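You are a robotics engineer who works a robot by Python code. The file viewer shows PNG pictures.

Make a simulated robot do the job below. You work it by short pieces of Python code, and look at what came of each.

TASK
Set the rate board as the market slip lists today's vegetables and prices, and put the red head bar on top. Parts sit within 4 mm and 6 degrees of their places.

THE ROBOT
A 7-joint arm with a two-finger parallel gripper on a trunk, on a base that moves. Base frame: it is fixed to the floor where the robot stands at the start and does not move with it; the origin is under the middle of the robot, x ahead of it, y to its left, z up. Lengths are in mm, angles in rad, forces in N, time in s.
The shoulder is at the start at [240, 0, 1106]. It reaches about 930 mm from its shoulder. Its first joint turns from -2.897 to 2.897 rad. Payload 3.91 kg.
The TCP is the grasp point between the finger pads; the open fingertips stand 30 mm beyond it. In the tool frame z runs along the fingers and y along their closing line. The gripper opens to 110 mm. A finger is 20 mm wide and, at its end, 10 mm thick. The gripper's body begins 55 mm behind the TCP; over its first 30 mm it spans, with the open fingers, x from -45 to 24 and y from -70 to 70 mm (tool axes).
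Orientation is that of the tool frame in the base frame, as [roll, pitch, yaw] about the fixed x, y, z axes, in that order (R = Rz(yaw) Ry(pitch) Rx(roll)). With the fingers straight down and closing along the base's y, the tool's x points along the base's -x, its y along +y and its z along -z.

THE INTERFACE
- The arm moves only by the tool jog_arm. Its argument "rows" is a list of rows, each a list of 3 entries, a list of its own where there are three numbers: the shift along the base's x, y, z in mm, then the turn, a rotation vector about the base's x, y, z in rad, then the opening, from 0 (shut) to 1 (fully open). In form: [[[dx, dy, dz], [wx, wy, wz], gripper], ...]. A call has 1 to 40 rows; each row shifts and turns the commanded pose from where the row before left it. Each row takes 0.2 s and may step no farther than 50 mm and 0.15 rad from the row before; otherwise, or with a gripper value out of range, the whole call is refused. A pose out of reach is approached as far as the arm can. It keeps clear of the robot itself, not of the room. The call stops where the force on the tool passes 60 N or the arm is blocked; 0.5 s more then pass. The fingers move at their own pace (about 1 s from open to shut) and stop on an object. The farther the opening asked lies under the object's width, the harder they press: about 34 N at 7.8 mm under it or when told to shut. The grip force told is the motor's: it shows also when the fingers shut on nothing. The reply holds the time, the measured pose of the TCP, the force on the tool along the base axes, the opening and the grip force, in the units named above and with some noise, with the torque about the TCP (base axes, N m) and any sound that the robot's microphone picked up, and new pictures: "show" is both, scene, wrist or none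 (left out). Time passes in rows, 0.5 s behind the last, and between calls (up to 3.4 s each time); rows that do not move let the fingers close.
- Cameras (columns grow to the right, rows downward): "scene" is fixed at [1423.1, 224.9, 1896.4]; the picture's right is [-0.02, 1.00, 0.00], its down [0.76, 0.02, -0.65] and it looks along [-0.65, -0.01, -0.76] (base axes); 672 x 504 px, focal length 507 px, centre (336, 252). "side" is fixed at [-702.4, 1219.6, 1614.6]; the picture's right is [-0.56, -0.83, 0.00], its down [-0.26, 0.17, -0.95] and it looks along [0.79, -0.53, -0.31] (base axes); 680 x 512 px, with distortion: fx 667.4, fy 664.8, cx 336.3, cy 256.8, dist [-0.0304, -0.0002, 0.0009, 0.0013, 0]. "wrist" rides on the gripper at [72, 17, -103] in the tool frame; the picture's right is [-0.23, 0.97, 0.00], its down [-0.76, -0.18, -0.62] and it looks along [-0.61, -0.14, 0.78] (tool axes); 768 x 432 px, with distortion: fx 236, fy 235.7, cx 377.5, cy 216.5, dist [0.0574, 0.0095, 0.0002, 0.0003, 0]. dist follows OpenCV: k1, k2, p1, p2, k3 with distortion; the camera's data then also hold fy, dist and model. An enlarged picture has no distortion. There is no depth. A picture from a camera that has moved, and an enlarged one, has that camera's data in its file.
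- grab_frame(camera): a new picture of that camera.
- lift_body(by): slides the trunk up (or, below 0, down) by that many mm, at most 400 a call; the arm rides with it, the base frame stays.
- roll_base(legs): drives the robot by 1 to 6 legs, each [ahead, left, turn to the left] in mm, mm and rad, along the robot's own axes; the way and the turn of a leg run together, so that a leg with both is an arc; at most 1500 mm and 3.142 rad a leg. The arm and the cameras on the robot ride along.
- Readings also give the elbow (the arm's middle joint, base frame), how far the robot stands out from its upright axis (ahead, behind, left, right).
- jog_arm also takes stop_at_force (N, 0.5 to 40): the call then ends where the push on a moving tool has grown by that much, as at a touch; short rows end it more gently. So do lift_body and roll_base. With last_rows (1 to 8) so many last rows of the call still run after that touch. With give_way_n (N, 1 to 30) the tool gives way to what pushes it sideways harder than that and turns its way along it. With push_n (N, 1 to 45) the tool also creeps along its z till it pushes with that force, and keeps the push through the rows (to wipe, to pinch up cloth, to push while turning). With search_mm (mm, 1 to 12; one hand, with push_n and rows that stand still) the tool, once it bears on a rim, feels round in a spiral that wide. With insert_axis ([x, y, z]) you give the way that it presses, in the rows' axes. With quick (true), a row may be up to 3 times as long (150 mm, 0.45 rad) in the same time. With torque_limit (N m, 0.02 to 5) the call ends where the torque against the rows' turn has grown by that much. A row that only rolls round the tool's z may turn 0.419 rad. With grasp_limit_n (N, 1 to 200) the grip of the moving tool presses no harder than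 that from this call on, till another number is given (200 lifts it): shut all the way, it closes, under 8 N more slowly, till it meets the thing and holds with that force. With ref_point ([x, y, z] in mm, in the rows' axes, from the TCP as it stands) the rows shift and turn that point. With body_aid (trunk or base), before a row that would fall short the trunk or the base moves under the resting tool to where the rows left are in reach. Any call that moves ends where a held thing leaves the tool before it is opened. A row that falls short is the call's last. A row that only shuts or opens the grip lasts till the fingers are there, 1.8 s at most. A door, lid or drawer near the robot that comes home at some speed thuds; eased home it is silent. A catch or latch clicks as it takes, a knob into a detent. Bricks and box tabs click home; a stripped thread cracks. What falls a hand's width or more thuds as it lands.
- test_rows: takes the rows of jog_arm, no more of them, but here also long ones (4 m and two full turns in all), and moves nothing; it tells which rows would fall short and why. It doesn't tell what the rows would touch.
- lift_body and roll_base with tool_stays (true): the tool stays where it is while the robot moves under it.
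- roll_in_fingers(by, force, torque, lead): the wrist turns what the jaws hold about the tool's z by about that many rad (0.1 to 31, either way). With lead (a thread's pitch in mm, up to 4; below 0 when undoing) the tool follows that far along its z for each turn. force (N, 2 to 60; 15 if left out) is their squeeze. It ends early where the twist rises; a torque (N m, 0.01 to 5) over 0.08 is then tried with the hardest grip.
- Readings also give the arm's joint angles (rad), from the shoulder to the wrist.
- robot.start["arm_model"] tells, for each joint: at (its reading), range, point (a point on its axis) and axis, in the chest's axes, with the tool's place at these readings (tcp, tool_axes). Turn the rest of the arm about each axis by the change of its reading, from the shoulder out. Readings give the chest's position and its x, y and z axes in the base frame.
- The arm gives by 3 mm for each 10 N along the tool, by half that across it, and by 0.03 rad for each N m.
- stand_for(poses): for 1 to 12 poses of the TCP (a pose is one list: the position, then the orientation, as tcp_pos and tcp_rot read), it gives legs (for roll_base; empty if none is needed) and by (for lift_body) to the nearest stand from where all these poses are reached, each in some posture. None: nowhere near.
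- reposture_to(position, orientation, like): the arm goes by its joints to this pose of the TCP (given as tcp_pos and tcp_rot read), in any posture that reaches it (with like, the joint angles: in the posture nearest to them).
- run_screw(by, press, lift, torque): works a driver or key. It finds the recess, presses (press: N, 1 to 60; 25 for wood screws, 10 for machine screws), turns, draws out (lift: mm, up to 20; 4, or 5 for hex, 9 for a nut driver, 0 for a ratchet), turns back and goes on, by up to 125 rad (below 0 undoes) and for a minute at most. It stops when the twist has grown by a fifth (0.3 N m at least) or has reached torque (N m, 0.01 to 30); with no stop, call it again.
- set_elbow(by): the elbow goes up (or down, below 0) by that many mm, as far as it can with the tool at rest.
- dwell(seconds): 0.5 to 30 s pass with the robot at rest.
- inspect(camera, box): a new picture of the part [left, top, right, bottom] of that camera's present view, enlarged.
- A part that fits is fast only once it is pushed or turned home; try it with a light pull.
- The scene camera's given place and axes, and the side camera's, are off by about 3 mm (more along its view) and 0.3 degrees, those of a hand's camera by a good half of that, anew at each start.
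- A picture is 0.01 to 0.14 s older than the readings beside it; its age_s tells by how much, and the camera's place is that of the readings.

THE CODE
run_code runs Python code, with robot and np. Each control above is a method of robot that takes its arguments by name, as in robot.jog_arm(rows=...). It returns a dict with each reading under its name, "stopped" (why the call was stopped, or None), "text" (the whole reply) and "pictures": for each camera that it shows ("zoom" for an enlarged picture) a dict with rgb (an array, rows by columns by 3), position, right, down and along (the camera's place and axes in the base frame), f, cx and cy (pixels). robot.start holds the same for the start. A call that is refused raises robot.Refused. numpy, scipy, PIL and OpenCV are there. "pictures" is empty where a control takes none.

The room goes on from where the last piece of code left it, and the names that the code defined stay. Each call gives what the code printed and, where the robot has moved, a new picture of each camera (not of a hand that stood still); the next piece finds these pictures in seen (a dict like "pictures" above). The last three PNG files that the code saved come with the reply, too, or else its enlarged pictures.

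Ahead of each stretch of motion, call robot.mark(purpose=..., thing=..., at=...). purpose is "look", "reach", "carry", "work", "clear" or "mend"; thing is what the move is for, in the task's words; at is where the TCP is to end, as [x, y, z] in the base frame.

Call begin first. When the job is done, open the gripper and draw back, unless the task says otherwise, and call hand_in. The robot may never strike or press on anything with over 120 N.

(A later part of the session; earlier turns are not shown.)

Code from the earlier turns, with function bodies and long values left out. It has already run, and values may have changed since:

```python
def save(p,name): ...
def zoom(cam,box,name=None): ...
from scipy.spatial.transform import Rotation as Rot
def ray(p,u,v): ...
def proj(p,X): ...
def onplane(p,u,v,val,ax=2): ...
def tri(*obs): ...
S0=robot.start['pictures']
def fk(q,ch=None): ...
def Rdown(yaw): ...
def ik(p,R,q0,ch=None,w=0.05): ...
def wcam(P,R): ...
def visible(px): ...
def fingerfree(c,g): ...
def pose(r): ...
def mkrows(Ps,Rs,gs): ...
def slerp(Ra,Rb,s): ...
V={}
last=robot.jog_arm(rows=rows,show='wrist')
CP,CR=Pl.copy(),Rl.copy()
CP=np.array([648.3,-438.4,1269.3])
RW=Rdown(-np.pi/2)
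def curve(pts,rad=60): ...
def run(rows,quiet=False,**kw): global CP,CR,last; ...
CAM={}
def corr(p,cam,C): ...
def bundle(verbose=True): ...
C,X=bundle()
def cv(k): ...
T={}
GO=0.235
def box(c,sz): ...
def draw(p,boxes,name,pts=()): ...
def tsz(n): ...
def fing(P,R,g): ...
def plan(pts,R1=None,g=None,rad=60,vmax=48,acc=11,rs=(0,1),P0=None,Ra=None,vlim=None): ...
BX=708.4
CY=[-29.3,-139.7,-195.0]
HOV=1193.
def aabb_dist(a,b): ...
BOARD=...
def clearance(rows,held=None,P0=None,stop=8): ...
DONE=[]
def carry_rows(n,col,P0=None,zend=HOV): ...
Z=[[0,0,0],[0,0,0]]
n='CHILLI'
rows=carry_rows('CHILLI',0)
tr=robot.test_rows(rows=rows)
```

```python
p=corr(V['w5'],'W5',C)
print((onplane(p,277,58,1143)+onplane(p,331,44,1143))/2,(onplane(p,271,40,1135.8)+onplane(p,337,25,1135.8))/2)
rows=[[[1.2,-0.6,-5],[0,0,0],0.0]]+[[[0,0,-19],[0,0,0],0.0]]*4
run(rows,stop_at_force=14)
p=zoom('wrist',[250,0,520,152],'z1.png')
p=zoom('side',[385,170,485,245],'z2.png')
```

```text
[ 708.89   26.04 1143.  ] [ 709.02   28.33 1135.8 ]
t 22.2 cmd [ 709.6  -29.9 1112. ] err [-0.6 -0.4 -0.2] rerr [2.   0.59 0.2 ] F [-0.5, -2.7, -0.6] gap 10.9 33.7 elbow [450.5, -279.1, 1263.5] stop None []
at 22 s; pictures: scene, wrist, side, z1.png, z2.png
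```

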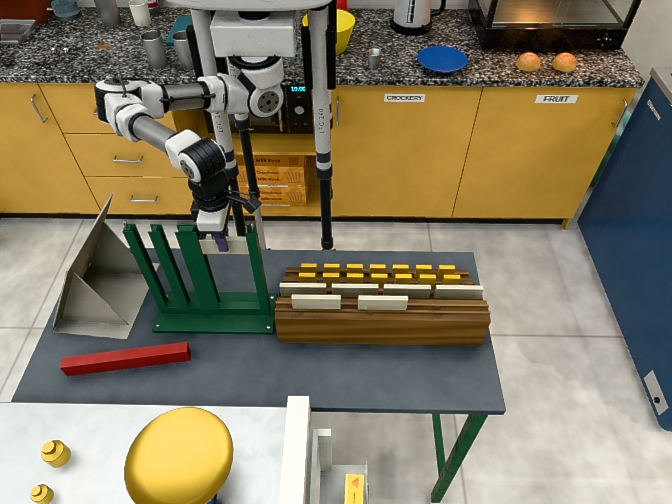

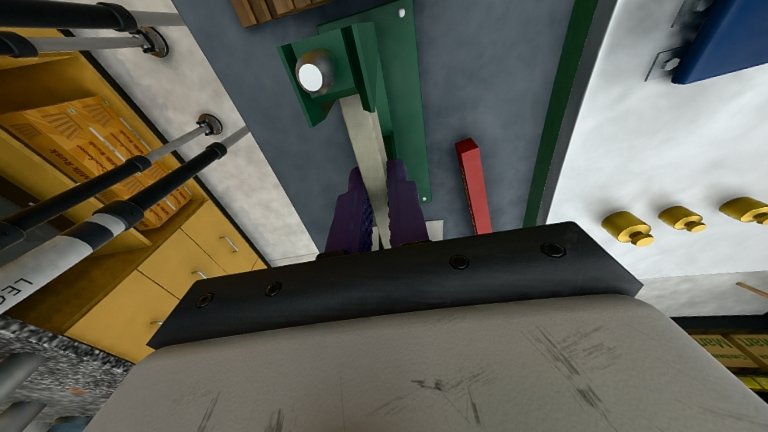

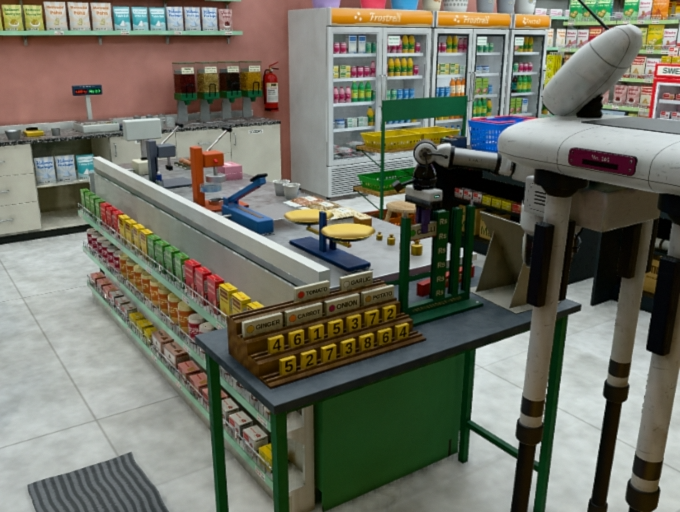

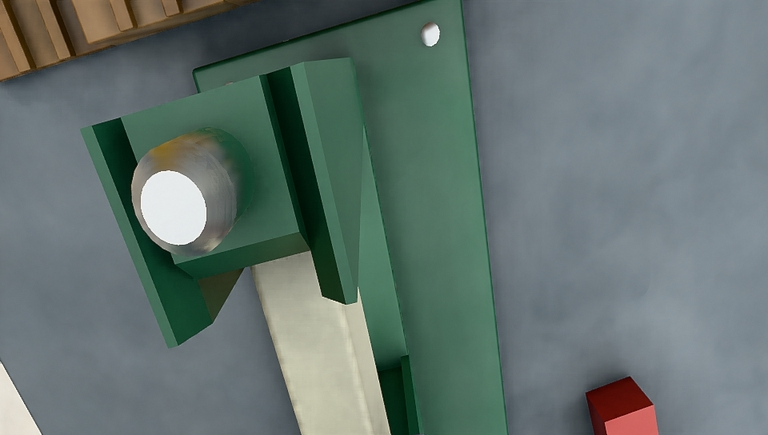

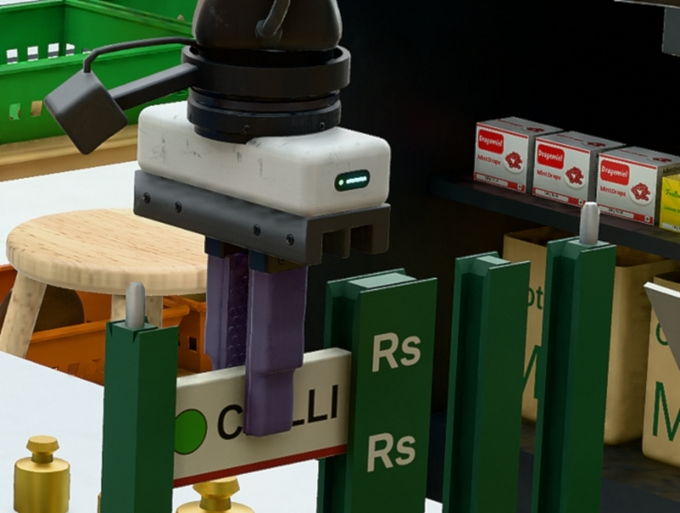

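```python
def release(n,label):
    robot.mark(purpose='clear',thing=label,at=[float(CP[0]),float(CP[1]),1190])
    run([Z+[GO]]+plan([[CP[0],CP[1],1190]],RW,GO,acc=14))
    DONE.append(n)
release('CHILLI','CHILLI name tile')
p=zoom('side',[370,195,530,315],'z1.png');p=zoom('scene',[115,210,285,337],'z2.png')
def arm_clear(q,ch,obs):
    P,R,pts=fk(q,ch);W=pts[5];d=pts[4]-W;d/=np.linalg.norm(d)
    S=[(W+d*s,42 if s<95 else 31 if s<215 else 52) for s in np.arange(0,361,12)]+[(W,55),(pts[3],62)]+[(pts[1]+(pts[3]-pts[1])*s,50) for s in np.linspace(0,1,10)]
    return min(aabb_dist(np.array([c,c]),o)-r for c,r in S for o in obs)
SLIP=[np.array([[530+i*60,-345-j*30,822],[600+i*62,-318-j*25,1087-j*45]]) for i in range(4) for j in range(5)]
CH2=np.array([140.3,0,1164.7])
def simarm(rows,q=None,P0=None,obs=None,ch=None):
    q=np.array(last['joint angles']) if q is None else q;P=(CP if P0 is None else P0).copy();R=CR.copy();m=1e9;ch=CH2 if ch is None else ch
    for r in rows:
        P=P+r[0];R=Rot.from_rotvec(r[1]).as_matrix()@R;q,e=ik(P,R,q,ch);m=min(m,arm_clear(q,ch,obs or BOARD+SLIP))
    return q,round(float(m),1),fk(q,ch)[2][3]
def reach_rows(n,P0=None,dz=6):
    p=CP if P0 is None else P0;t=T[n]+[-0.5,0.5,dz]
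    if t[1]>230: pts=[[p[0],p[1]+25,1205],[p[0]*0.75+t[0]*0.25,140,1205],[t[0],t[1],t[2]+95]];rad=[30,70,55]
    else: pts=[[p[0],p[1]+25,1205],[t[0],t[1],1205]];rad=[30,80]
    return plan(pts+[t],RW,GO,rad=rad,P0=p,vlim=lambda q,a,b: 14 if b<35 else 99)
for n in T:
    if n in ('CHILLI','CARROT','1','8'): continue
    rr=reach_rows(n);print(n,len(rr),clearance(rr,stop=3),simarm(rr)[1:])
```

```text
t 24.2 cmd [ 709.6  -29.9 1190. ] err [ 0.7  1.4 -0.6] rerr [2.   0.59 0.2 ] F [0.5, -0.1, 0.8] gap 26.1 0.1 elbow [448.8, -260.8, 1300.9] stop None ['heard: thud']
4a 19 20.7 (68.3, array([ 537.88, -201.2 , 1207.25]))
6a 20 20.6 (54.3, array([ 569.24, -140.59, 1218.39]))
3a 19 20.5 (30.1, array([ 599.21,  -28.07, 1199.95]))
7a 19 20.7 (29.7, array([ 599.52,   29.87, 1194.91]))
2a 20 20.7 (49.1, array([ 590.65,   87.21, 1186.96]))
5a 21 20.7 (93.0, array([ 571.87,  144.13, 1176.17]))
2b 17 20.7 (26.7, array([ 539.41, -198.5 , 1209.14]))
7b 18 20.8 (41.2, array([ 567.87, -144.4 , 1216.56]))
3b 17 20.7 (22.4, array([ 587.73,  -90.71, 1208.41]))
5b 18 20.5 (24.0, array([ 598.11,  -33.35, 1205.96]))
6b 19 20.8 (47.3, array([ 591.03,   84.04, 1192.53]))
4b 21 20.5 (92.8, array([ 570.95,  145.7 , 1181.65]))
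POTATO 16 20.7 (-7.9, array([ 545.02, -189.28, 1211.23]))
ONION 17 20.4 (9.5, array([ 588.63,  -84.48, 1213.42]))
GINGER 20 20.7 (101.6, array([ 559.73,  168.67, 1183.65]))
GARLIC 16 20.7 (14.5, array([ 569.75, -139.77, 1217.35]))
TOMATO 17 20.4 (22.3, array([ 598.58,   -6.98, 1214.05]))
at 24 s; pictures: scene, wrist, side, z1.png, z2.png
```

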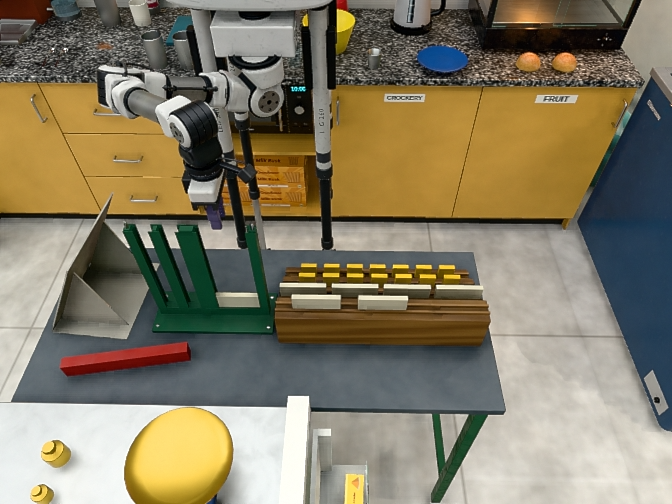

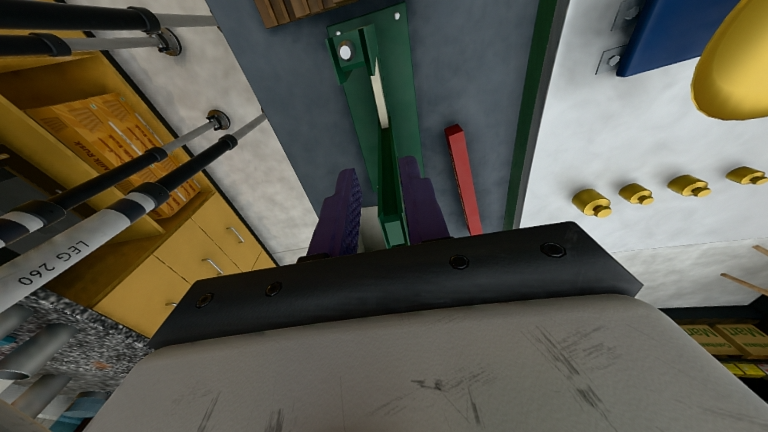

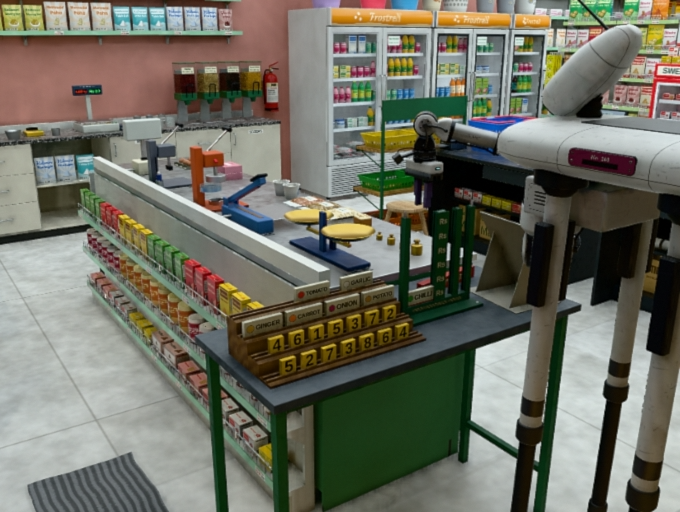

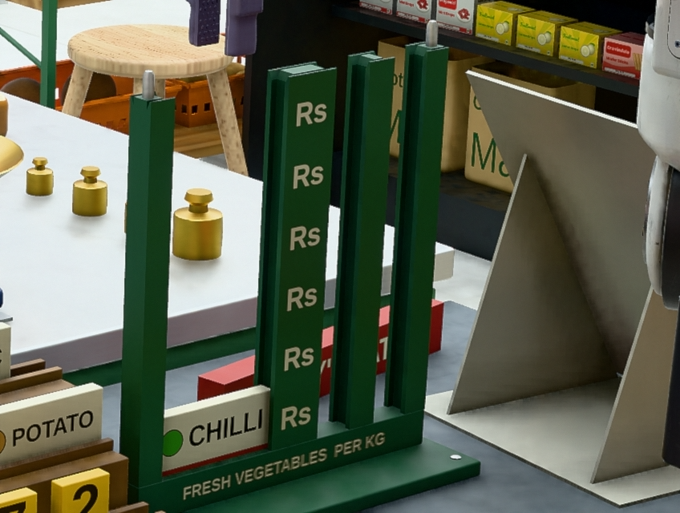

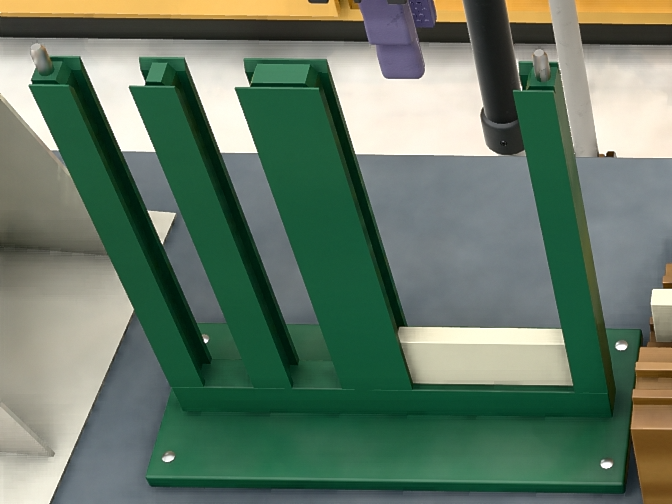

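```python
print('risers',onplane(cv('w4b'),118,109,861.6),onplane(cv('w4b'),236,56,895),onplane(cv('w4b'),420,2,929))
CX=[709.2,709.2,709.2];CY=[-30.3,-140.5,-195.8]
BX=709.2
def label(n): return n+' name tile' if n.isalpha() else 'digit tile '+n[0]
def pick(n,rows=None):
    rows=reach_rows(n) if rows is None else rows
    tr=robot.test_rows(rows=rows)['text'];s=simarm(rows);print(n,tr,clearance(rows,stop=3),s[1:])
    assert 'every row' in tr and s[1]>15
    robot.mark(purpose='reach',thing=label(n),at=[float(a) for a in T[n]+[-0.5,0.5,6]])
    run(rows+[Z+[0.0]])
    print('arm clear',round(arm_clear(np.array(last['joint angles']),CH2,BOARD+SLIP),1),last['joint angles'],last['chest position'])
    assert not last['stopped'] and 9<last['finger_gap']<13.5
def carry(n,col,zend=1112):
    robot.mark(purpose='carry',thing=label(n),at=[BX,CY[col],zend])
    rows=carry_rows(n,col);tr=robot.test_rows(rows=rows)['text'];cl=clearance(rows,n);print(tr,cl)
    assert 'every row' in tr and cl>12
    run(rows);assert not last['stopped'] and last['finger_gap']>9
def check(n):
    B=box(CP-[0,0,6],tsz(n))
    V['cw']=zoom('wrist',[270,60,490,184] if not n.isalpha() else [260,20,480,144],'z1.png')
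    u,v=proj(S0['scene'],CP-[0,0,40])[0];V['cs']=corr(zoom('scene',[int(u-48),int(v-36),int(u+48),int(v+36)]),'scene',C);draw(V['cs'],[B],'z2.png')
    u,v=proj(S0['side'],CP-[0,0,40])[0];V['cd']=corr(zoom('side',[int(u-48),int(v-36),int(u+48),int(v+36)]),'side',C);draw(V['cd'],[B],'z3.png')
pick('5a');carry('5a',1);check('5a')
```

```text
risers [618.71 560.07 861.6 ] [676.15 559.92 895.  ] [734.48 555.72 929.  ]
5a every row is in reach 20.7 (93.0, array([ 571.87,  144.13, 1176.17]))
t 29.4 cmd [589.61 493.4  878.6 ] err [-1.31  0.5  -0.4 ] rerr [-0.    0.59  0.2 ] F [0.4, -0.7, 0.0] gap 10.8 33.4 elbow [572.8, 141.3, 1169.3] stop None []
arm clear 87.3 [-0.307, 1.607, -1.836, 1.335, -1.471, 1.321, 0.056] [140.1, -0.9, 1164.8]
every row is in reach 21.7
t 34.8 cmd [ 709.2 -140.5 1193. ] err [-1.2  1.   0.2] rerr [-0.    0.59  0.2 ] F [-0.2, -0.5, 0.6] gap 10.8 33.3 elbow [400.2, -295.5, 1295.4] stop None []
at 35 s; pictures: scene, wrist, side, z1.png, z2.png, z3.png
```

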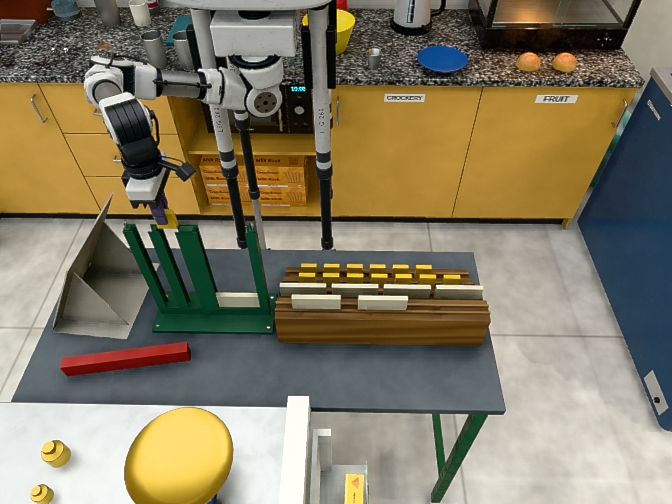

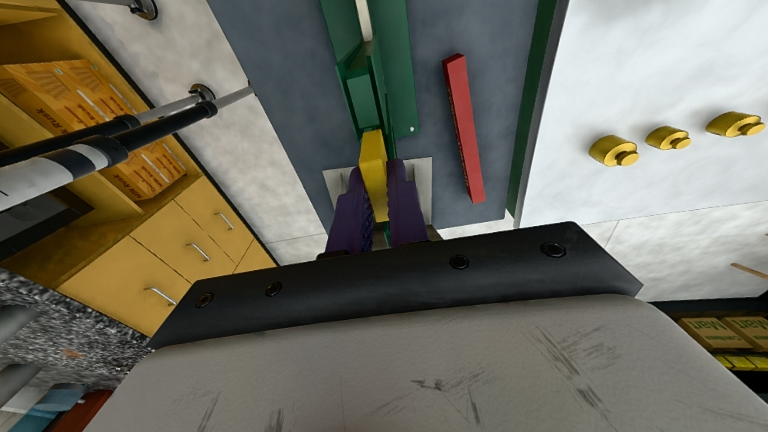

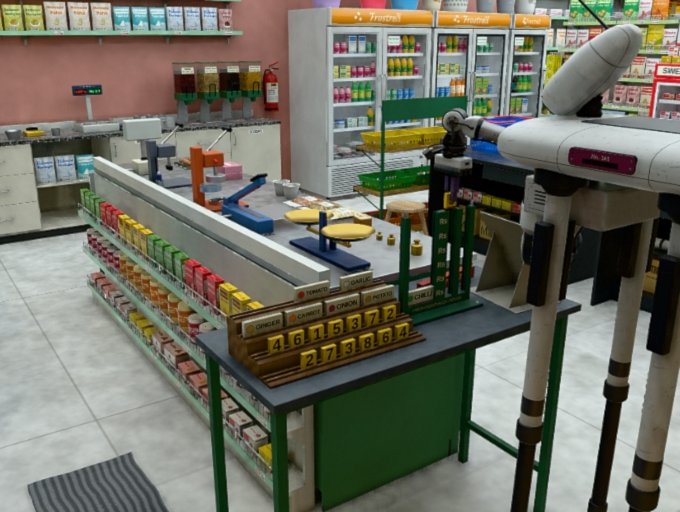

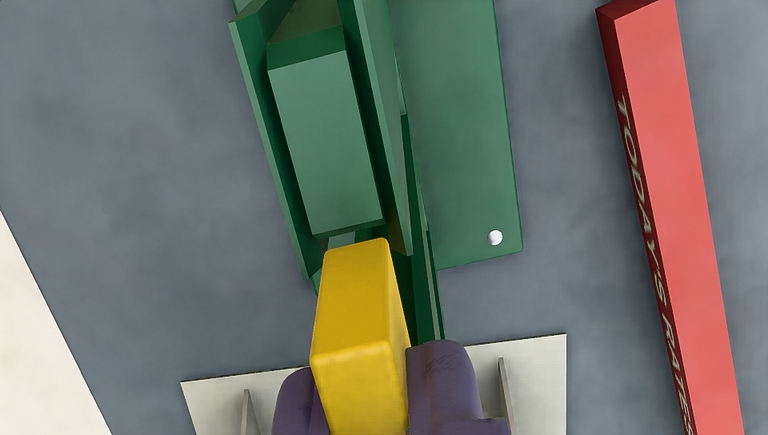

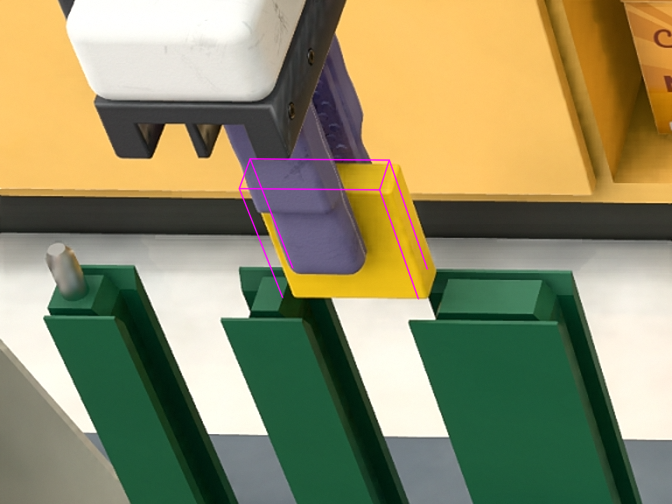

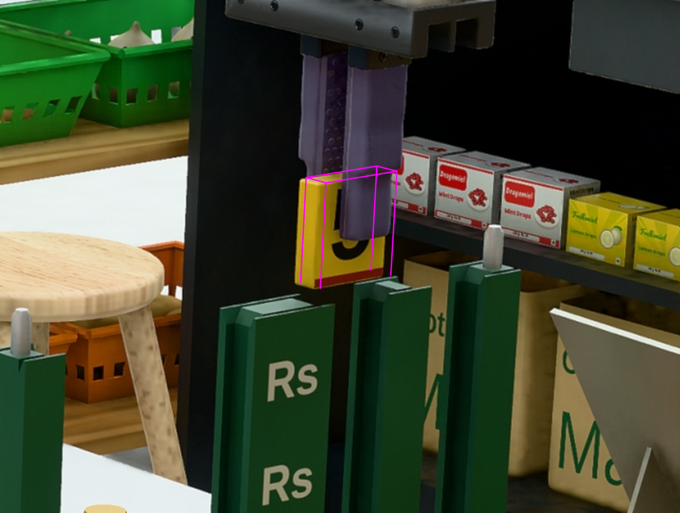

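```python
p=corr(V['cw'],'Wx',C)
print((onplane(p,324,251,1142.5)+onplane(p,386,237,1142.5))/2,(onplane(p,312,234,1135.8)+onplane(p,384,218,1135.8))/2,(X['Bcb-']+X['Bcf-'])/2)
print(onplane(V['cs'],292,297,714.4,0),onplane(V['cs'],428,298,714.4,0))
def insert(dx,dy,zend=1112,f=14):
    d=CP[2]-5-zend;k=int(np.ceil(d/20))
    run([[[dx,dy,-5],[0,0,0],0.0]]+[[[0,0,-d/k],[0,0,0],0.0]]*k,stop_at_force=f)
insert(0,-1.9)
p=zoom('side',[400,170,500,245],'z1.png')
```

```text
[ 709.11 -117.77 1142.5 ] [ 707.94 -116.38 1135.8 ] [ 707.99 -116.4  1135.36]
[ 714.4  -158.01 1141.28] [ 714.4  -117.86 1141.41]
t 38.6 cmd [ 709.2 -142.4 1112. ] err [-1.3  0.4 -0.2] rerr [-0.    0.59  0.2 ] F [1.0, -1.4, -0.7] gap 10.8 34.7 elbow [396.5, -312.0, 1255.7] stop None []
at 39 s; pictures: scene, wrist, side, z1.png
```

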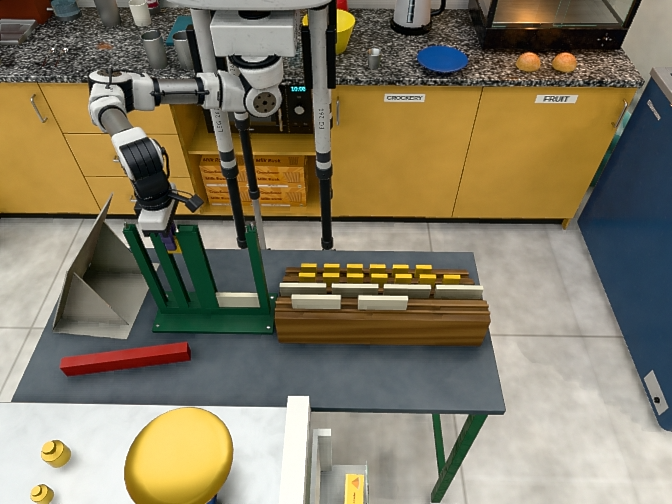

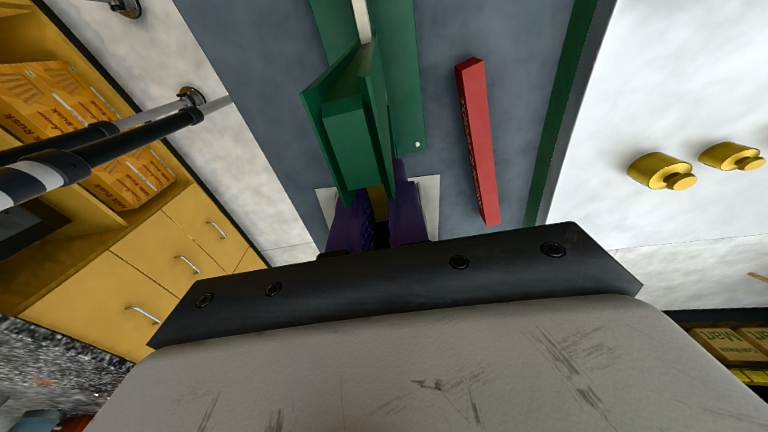

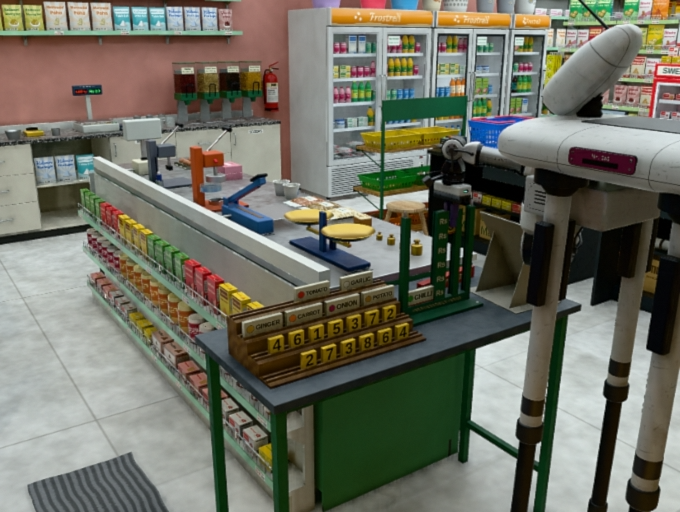

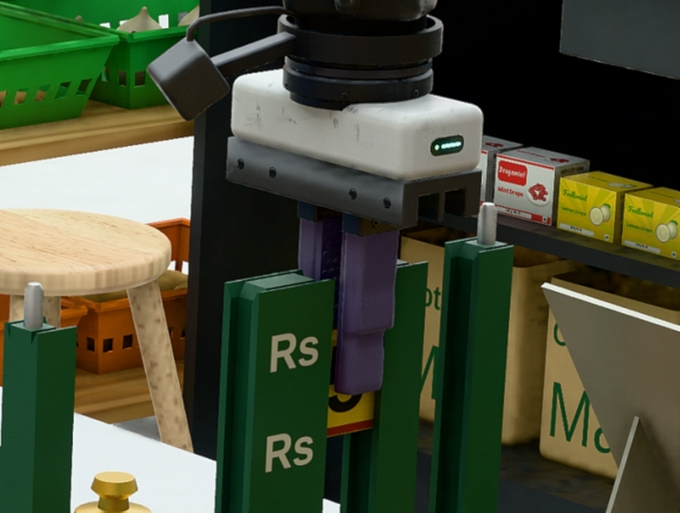

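```python
release('5a',label('5a'))
for n in T:
    if not n.isalpha(): T[n]=T[n]+[0,0.7,0]
CY=[-30.3,-141.7,-197.0]
pick('3a');carry('3a',2,1114);check('3a')
```

```text
t 40.6 cmd [ 709.2 -142.4 1190. ] err [ 0.2 -0.7  0.6] rerr [-0.    0.59  0.2 ] F [-0.1, 0.6, 0.2] gap 25.7 0.1 elbow [402.3, -299.4, 1293.2] stop None ['heard: thud']
3a every row is in reach 21.0 (34.1, array([ 598.43,  -23.96, 1209.6 ]))
t 45.9 cmd [588.8  315.01 878.6 ] err [-0.1  -0.11 -0.4 ] rerr [-0.    0.59  0.2 ] F [0.9, 0.4, 0.0] gap 10.6 34.0 elbow [601.7, -36.3, 1180.1] stop None []
arm clear 22.4 [0.188, 1.635, -1.829, 1.899, -1.592, 1.304, 0.136] [139.9, -0.2, 1163.9]
every row is in reach 23.6
t 50.8 cmd [ 709.2 -197.  1193. ] err [-0.6  0.1 -0.5] rerr [-0.    0.59  0.2 ] F [-0.6, 0.3, 0.2] gap 10.6 34.5 elbow [385.5, -309.0, 1282.3] stop None []
at 51 s; pictures: scene, wrist, side, z1.png, z2.png, z3.png
```

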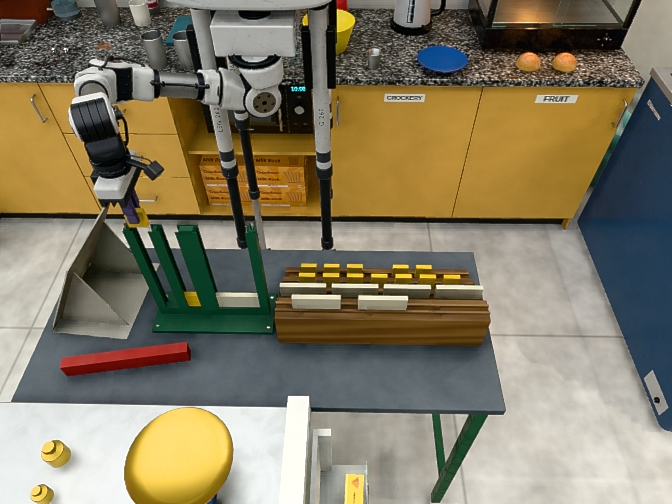

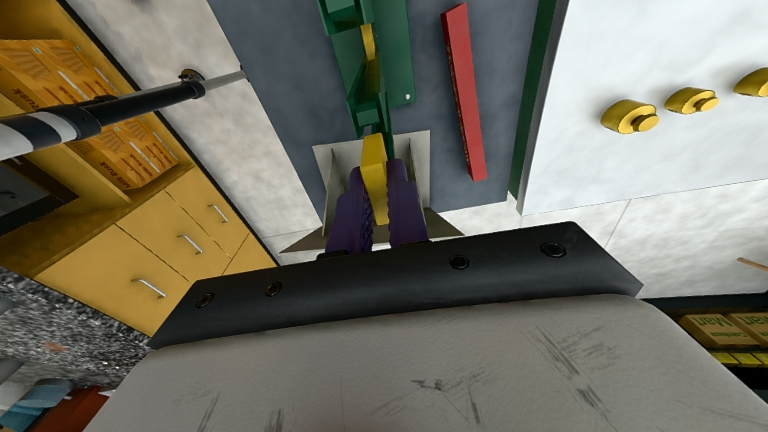

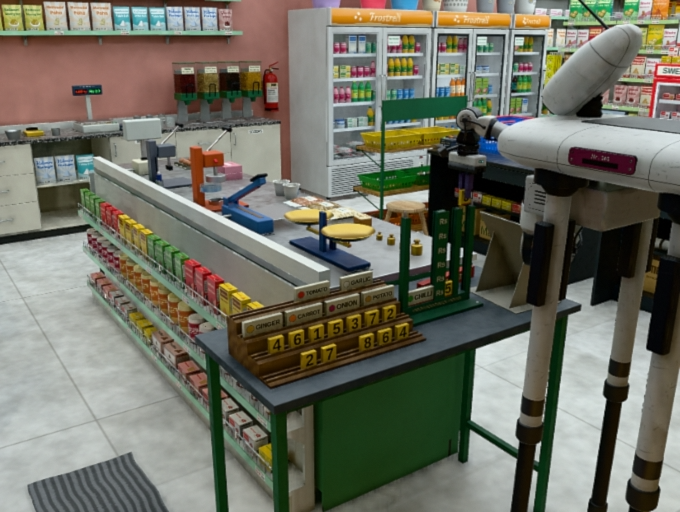

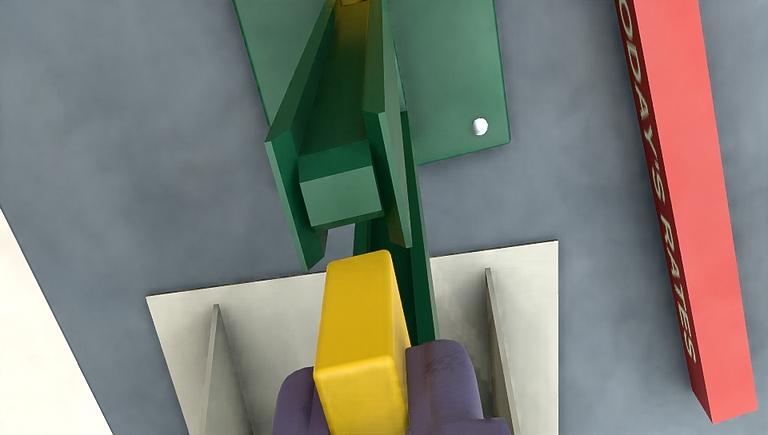

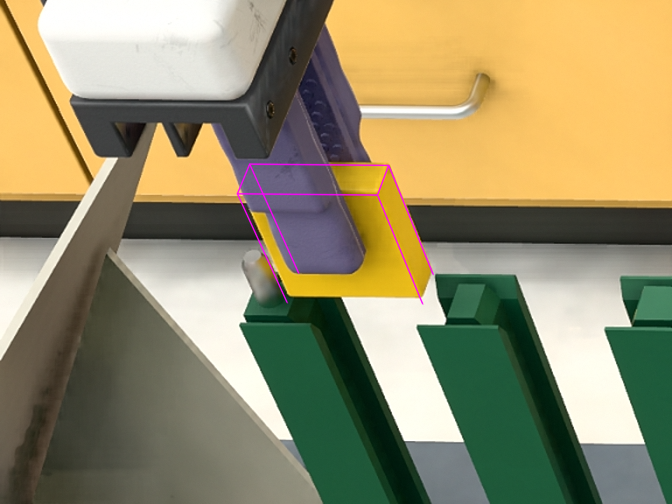

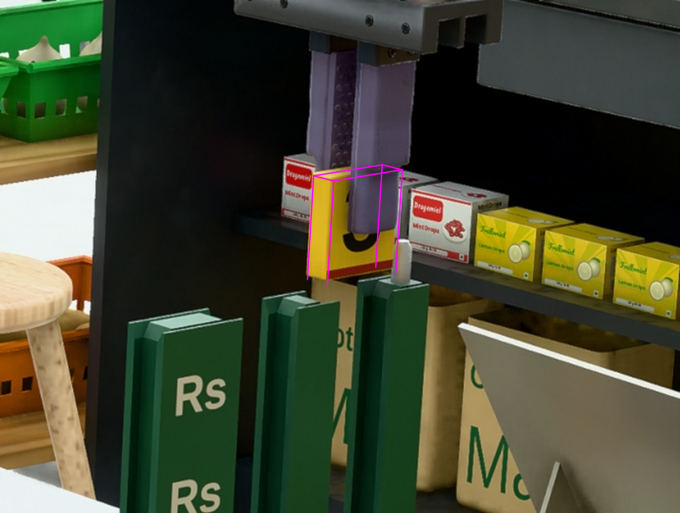

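```python
def measure(n):
    u,v=proj(S0['scene'],CP-[0,0,40])[0];p=corr(zoom('scene',[int(u-48),int(v-36),int(u+48),int(v+36)]),'scene',C)
    wd=tsz(n)[1];im=p['rgb'].astype(float)
    u,v=proj(p,[714.4,CP[1]-wd/2+10,CP[2]-45])[0].round().astype(int);c=im[v-1:v+2,u-2:u+3].mean((0,1))
    while np.linalg.norm(im[v,u]-c)<70 and v<500: v+=1
    vb=v;v-=7
    while np.linalg.norm(im[v,u]-c)<100 and u>2: u-=1
    e=onplane(p,u+0.5,v,714.4,0);zb=onplane(p,u,vb-0.5,714.4,0)[2]
    print('measured y',round(e[1]+wd/2,2),'bottom z',round(zb,1),'colour',c.round())
    return e[1]+wd/2,zb
GY=[-29.6,-140.0,-195.3]
y,zb=measure('3a');assert abs(y+196.4)<1
insert(0,GY[2]-y,1114)
assert not last['stopped']
release('3a',label('3a'))
pick('GINGER');carry('GINGER',0);check('GINGER');measure('GINGER')
```

```text
measured y -196.06 bottom z 1144.1 colour [231. 188.  24.]
t 54.3 cmd [ 709.2  -196.24 1114.  ] err [-1.3  -0.76  0.3 ] rerr [-0.    0.59  0.2 ] F [0.4, -0.2, 0.0] gap 10.6 33.8 elbow [377.2, -320.8, 1259.6] stop None []
t 56.4 cmd [ 709.2  -196.24 1190.  ] err [ 0.2   1.44 -1.1 ] rerr [2.   0.59 0.2 ] F [0.5, -0.2, -0.4] gap 25.8 0.1 elbow [381.8, -307.6, 1293.8] stop None ['heard: thud']
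GINGER every row is in reach 15.4 (112.1, array([ 558.68,  169.82, 1189.96]))
t 62.3 cmd [705.32 498.22 946.  ] err [-0.12  1.28  0.7 ] rerr [-0.01  6.59  2.2 ] F [-2.9, 0.1, 0.8] gap 11.0 33.7 elbow [555.5, 171.4, 1183.2] stop None []
arm clear 116.1 [-0.401, 1.642, -1.777, 0.859, -1.375, 1.464, -0.33] [140.1, -0.0, 1165.0]
every row is in reach 17.0
t 67.0 cmd [ 709.2  -30.3 1193. ] err [1.4 2.4 1. ] rerr [ 0.   -0.59  1.2 ] F [0.0, -0.4, -0.1] gap 10.9 34.1 elbow [452.9, -262.0, 1295.7] stop None []
measured y -29.46 bottom z 1142.5 colour [220. 214. 186.]
at 67 s; pictures: scene, wrist, side, z1.png, z2.png, z3.png
```

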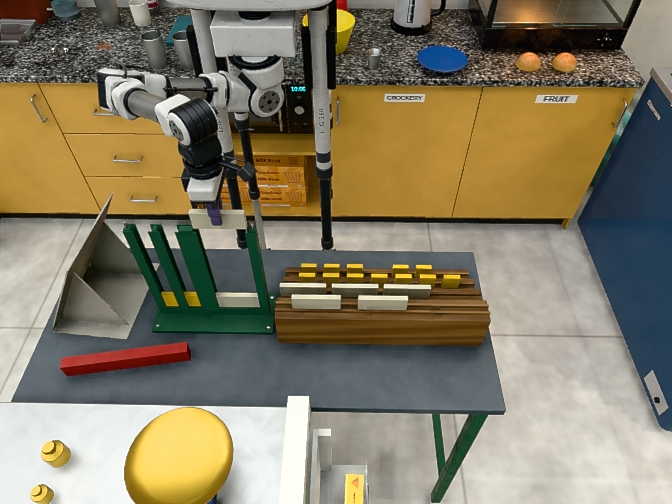

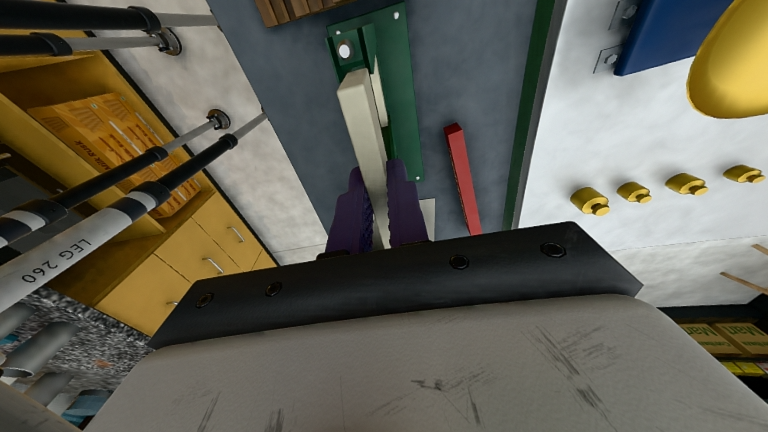

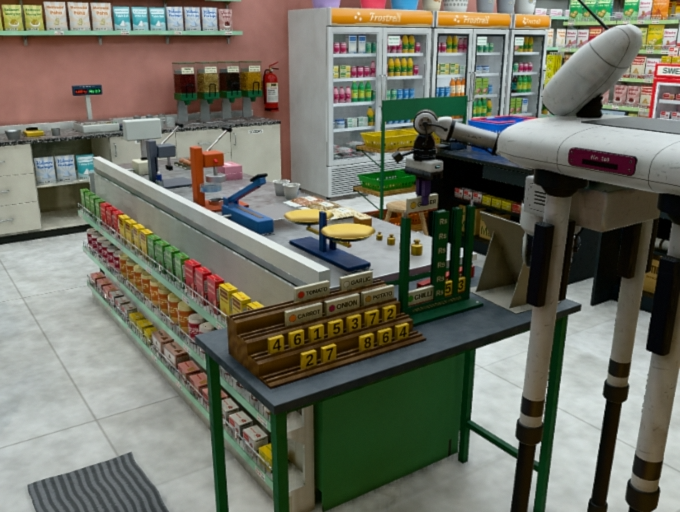

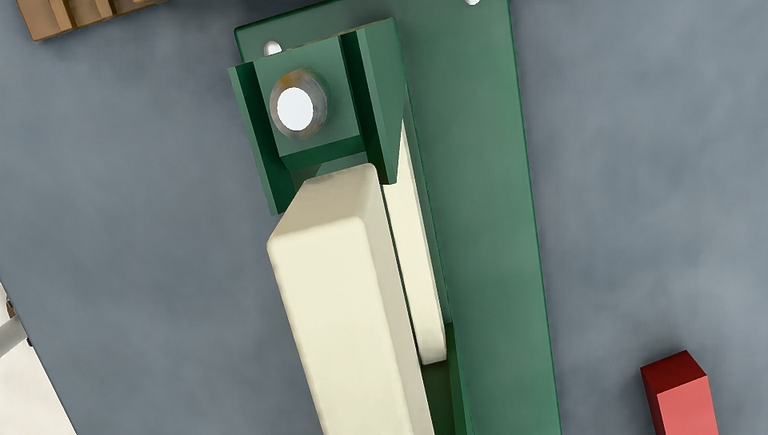

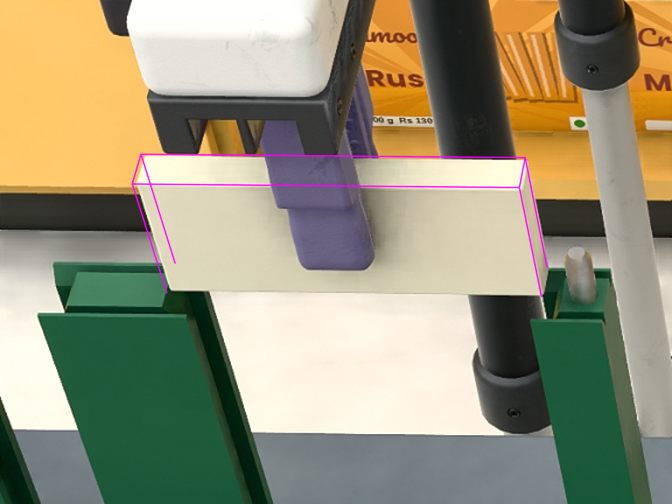

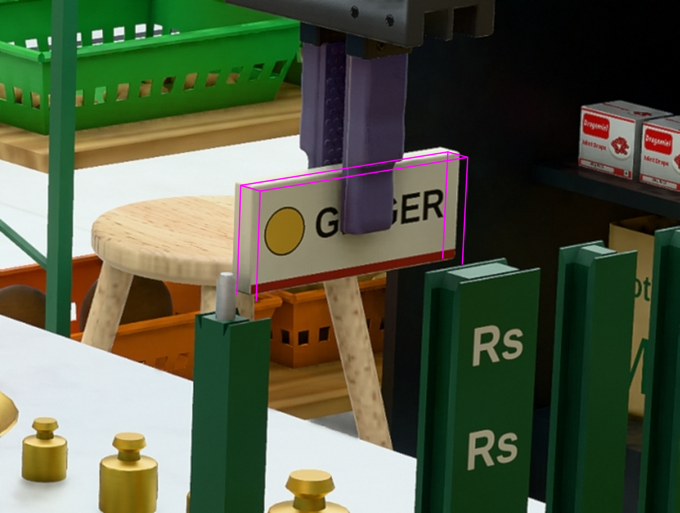

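```python
insert(-0.6,0.7)
```

```text
t 70.7 cmd [ 708.6  -29.6 1112. ] err [ 0.3 -0.3  1. ] rerr [ 0.   -0.59  1.2 ] F [0.3, 0.0, -1.5] gap 10.9 33.8 elbow [453.1, -278.4, 1257.6] stop None []
at 71 s; pictures: scene, wrist, side
```

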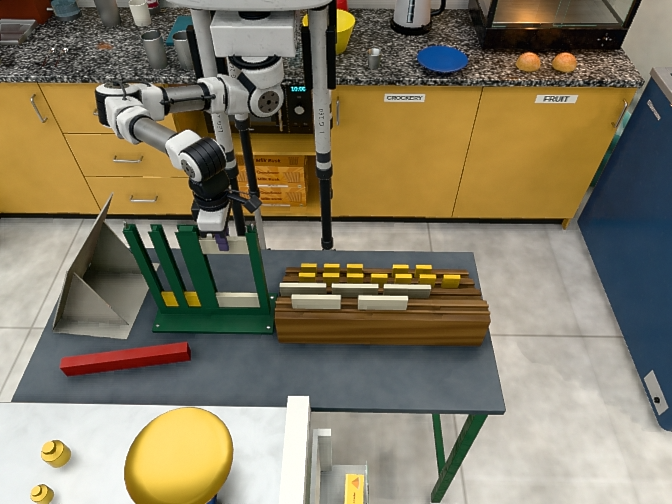

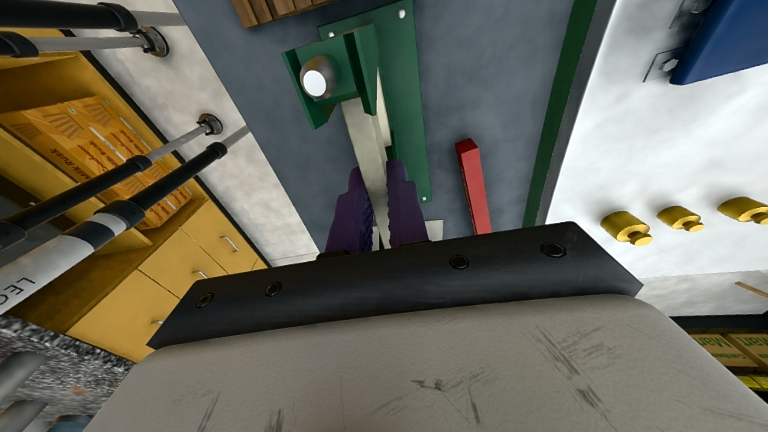

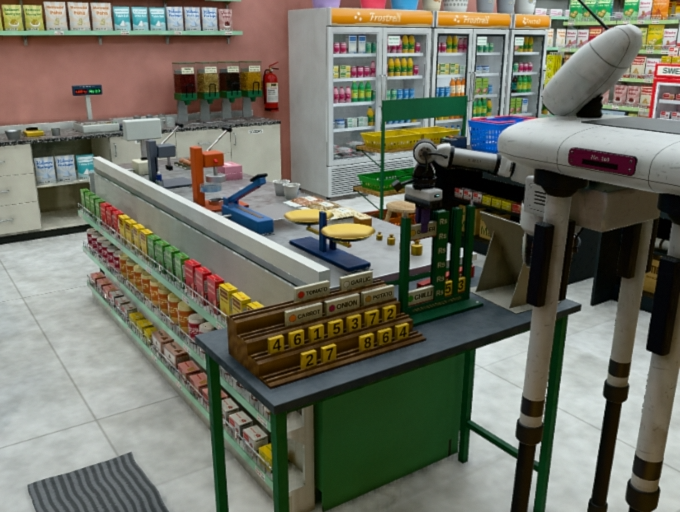

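```python
BX=708.9;CY=[-29.9,-141.0,-196.3]
def put(n,col,zend=None,rel=True):
    zend=zend or (1114 if col==2 else 1112)
    carry(n,col,zend);y,zb=measure(n);e=np.array(last['tcp_pos'])-CP
    assert abs(y-GY[col])<4 and abs(zb-1142.5)<4
    insert(float(-0.4*e[0]-0.2),float(GY[col]-y+0.35*e[1]),zend)
    assert not last['stopped'] and np.linalg.norm(last['wrist_force'])<10
    if rel: release(n,label(n))
def board(name='z1.png'): return zoom('side',[360,195,530,323],name)
release('GINGER',label('GINGER'))
pick('6b');put('6b',1)
pick('4b');put('4b',2)
p=board()
for n in T:
    if n in DONE+['CARROT','1','8']: continue
    rr=reach_rows(n);print(n,len(rr),clearance(rr,stop=3),simarm(rr)[1:])
```

```text
t 72.7 cmd [ 708.6  -29.6 1190. ] err [-0.8  0.1  0.4] rerr [ 0.   -0.59  1.2 ] F [0.0, 0.2, -0.3] gap 25.9 0.0 elbow [450.5, -261.2, 1298.2] stop None ['heard: thud']
6b every row is in reach 20.8 (44.5, array([ 591.45,   83.69, 1187.83]))
t 77.6 cmd [647.52 434.11 912.6 ] err [-0.42  1.29 -0.3 ] rerr [-2.    5.59  1.2 ] F [-4.0, -0.1, -0.4] gap 10.8 33.8 elbow [595.7, 83.8, 1178.3] stop None []
arm clear 40.2 [-0.136, 1.632, -1.77, 1.389, -1.468, 1.389, -0.063] [139.4, 0.6, 1165.0]
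every row is in reach 22.1
t 82.6 cmd [ 708.9 -141.  1193. ] err [-0.8 -1.5 -0.7] rerr [-1.    0.59 -1.8 ] F [-0.4, -0.5, -0.5] gap 10.7 33.8 elbow [400.6, -299.9, 1292.4] stop None []
measured y -140.72 bottom z 1143.1 colour [228. 184.  22.]
t 86.2 cmd [ 709.02 -140.81 1112.  ] err [-1.62 -0.09  1.  ] rerr [ 1.    0.59 -1.8 ] F [0.6, -0.1, 0.0] gap 10.7 33.9 elbow [395.5, -313.9, 1254.8] stop None []
t 88.0 cmd [ 709.02 -140.81 1190.  ] err [-0.92  2.31  0.6 ] rerr [ 1.    0.59 -1.8 ] F [-0.1, -0.1, -0.4] gap 26.0 0.1 elbow [397.2, -296.0, 1291.2] stop None ['heard: thud']
4b every row is in reach 21.0 (96.5, array([ 569.97,  147.38, 1185.68]))
t 93.7 cmd [647.8  494.05 912.6 ] err [-1.4   2.35  1.  ] rerr [-2.01  5.59  3.2 ] F [-4.0, -0.9, 1.0] gap 11.1 34.1 elbow [568.8, 148.6, 1177.1] stop None []
arm clear 92.7 [-0.326, 1.628, -1.796, 1.14, -1.417, 1.393, -0.126] [139.5, 0.6, 1164.9]
every row is in reach 25.4
t 99.1 cmd [ 708.9 -196.3 1193. ] err [ 0.3 -0.2  1.3] rerr [-0.    1.59  0.2 ] F [-0.3, -0.2, 0.2] gap 11.0 33.2 elbow [381.2, -305.4, 1293.1] stop None []
measured y -196.92 bottom z 1143.2 colour [227. 185.  23.]
t 102.7 cmd [ 708.58 -194.75 1114.  ] err [0.12 1.45 0.9 ] rerr [-0.    1.59  0.2 ] F [-3.6, -1.6, 1.2] gap 11.0 33.9 elbow [378.7, -323.7, 1260.0] stop None []
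t 104.5 cmd [ 708.58 -194.75 1190.  ] err [ 1.32 -0.95  0.8 ] rerr [ 0.   -0.59  0.2 ] F [0.7, 0.8, 0.7] gap 25.7 0.1 elbow [379.3, -305.6, 1295.4] stop None []
4a 22 16.7 (71.0, array([ 540.59, -187.56, 1238.8 ]))
6a 23 16.8 (58.4, array([ 568.99, -127.91, 1244.98]))
7a 23 16.8 (42.3, array([ 597.11,   36.39, 1211.69]))
2a 24 16.7 (60.7, array([ 588.11,   92.46, 1201.14]))
2b 21 16.7 (27.6, array([ 540.09, -190.28, 1233.71]))
7b 22 16.8 (46.5, array([ 567.07, -136.04, 1239.27]))
3b 21 16.7 (27.5, array([ 586.52,  -84.46, 1226.69]))
5b 21 16.8 (32.7, array([ 596.34,  -27.85, 1222.19]))
POTATO 20 16.7 (-5.6, array([ 544.35, -185.01, 1229.28]))
ONION 20 16.8 (17.0, array([ 587.05,  -80.76, 1228.62]))
GARLIC 20 16.7 (19.4, array([ 568.57, -137.5 , 1229.32]))
TOMATO 20 16.8 (30.6, array([ 597.04,   -5.09, 1224.33]))
at 105 s; pictures: scene, wrist, side, z1.png
```

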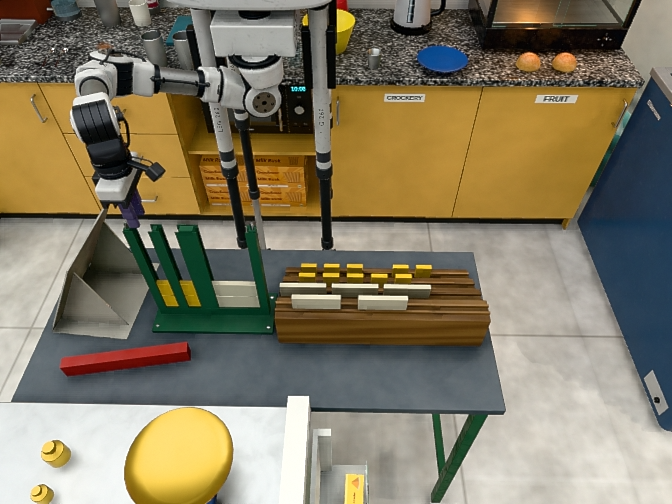

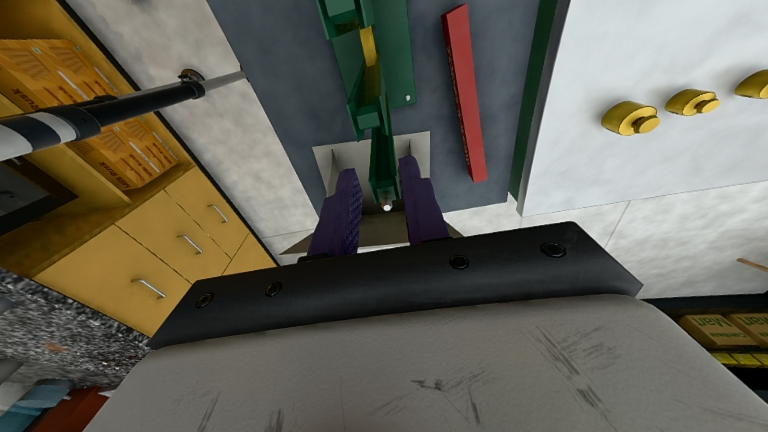

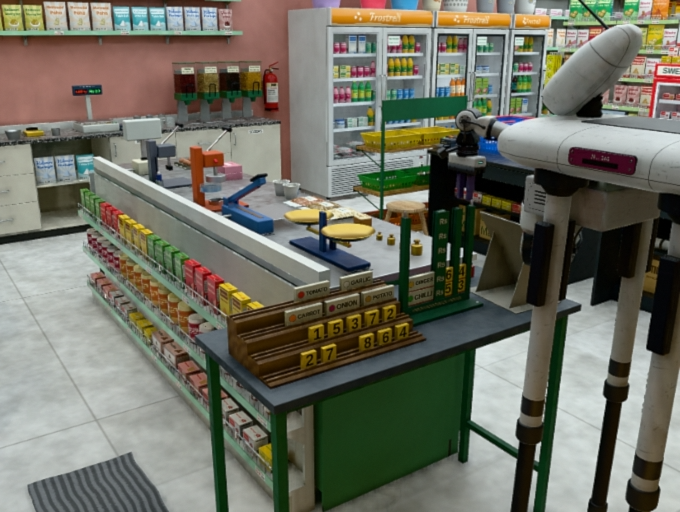

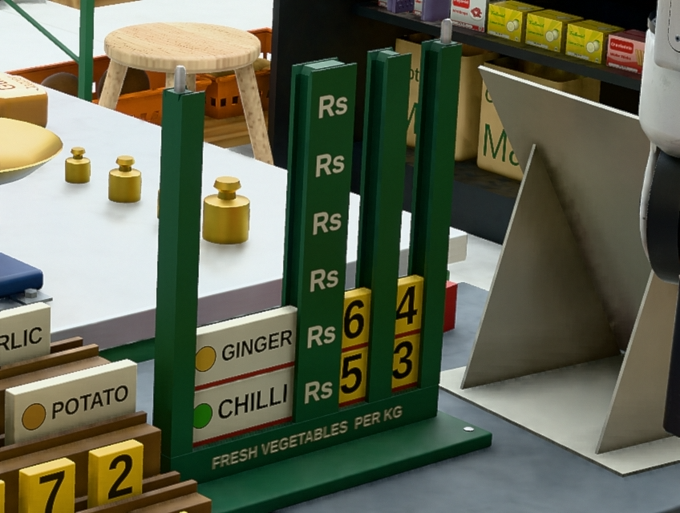

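```python
for n in T:
    T[n][0]=[589.3,646.9,704.7,762.5][int(round((T[n][0]-589)/58))]
n='GARLIC';t=T[n]+[-0.5,0.5,6]
robot.mark(purpose='reach',thing=label(n),at=[float(a) for a in t])
rows=plan([[CP[0],CP[1]+25,1205],[t[0],t[1],1205],t+[0,0,55]],RW,GO,rad=[30,80])
print(robot.test_rows(rows=rows)['text'],clearance(rows,stop=3),simarm(rows)[1:])
run(rows)
last=robot.set_elbow(by=110);print(last['text'])
rows=plan([t],RW,GO,vlim=lambda q,a,b: 14 if b<35 else 99);print(simarm(rows))
```

```text
every row is in reach 16.8 (63.4, array([ 562.59, -136.65, 1255.8 ]))
t 108.4 cmd [ 762.    164.76 1035.  ] err [1.   1.04 2.  ] rerr [-0.    1.59  0.2 ] F [-0.2, -0.1, -0.1] gap 25.7 0.1 elbow [562.8, -134.9, 1259.0] stop None []
time_s: 109.4
tcp_pos: [762.8, 165.7, 1037.5]
tcp_rot: [3.141, 0.002, 1.571]
wrist_force: [0.0, 0.5, -0.7]
ft_torque: [-0.01, -0.02, 0.01]
finger_gap: 25.7
gripper_force: 0.2
joint angles: [0.422, 2.131, -1.963, 1.592, -0.981, 1.23, -0.621]
elbow: [537.0, -100.4, 1342.6]
out of reach, approached as far as the arm can: row 1
trunk travel left (down, up): [-679.0, 3.0]
robot x, y, heading: [-1.6, 0.4, 0.006]
stands out: [819.0, 340.0, 340.0, 340.0]
chest position: [140.3, 0.4, 1164.1]
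chest axes: [[1.0, 0.0, 0.0003], [0.0, 1.0, -0.0002], [-0.0003, 0.0002, 1.0]]
(array([ 0.4 ,  2.06, -2.03,  1.62, -1.05,  1.14, -0.58]), 48.2, array([ 552.34,  -97.56, 1319.48]))
at 109 s; pictures: scene, wrist, side
```

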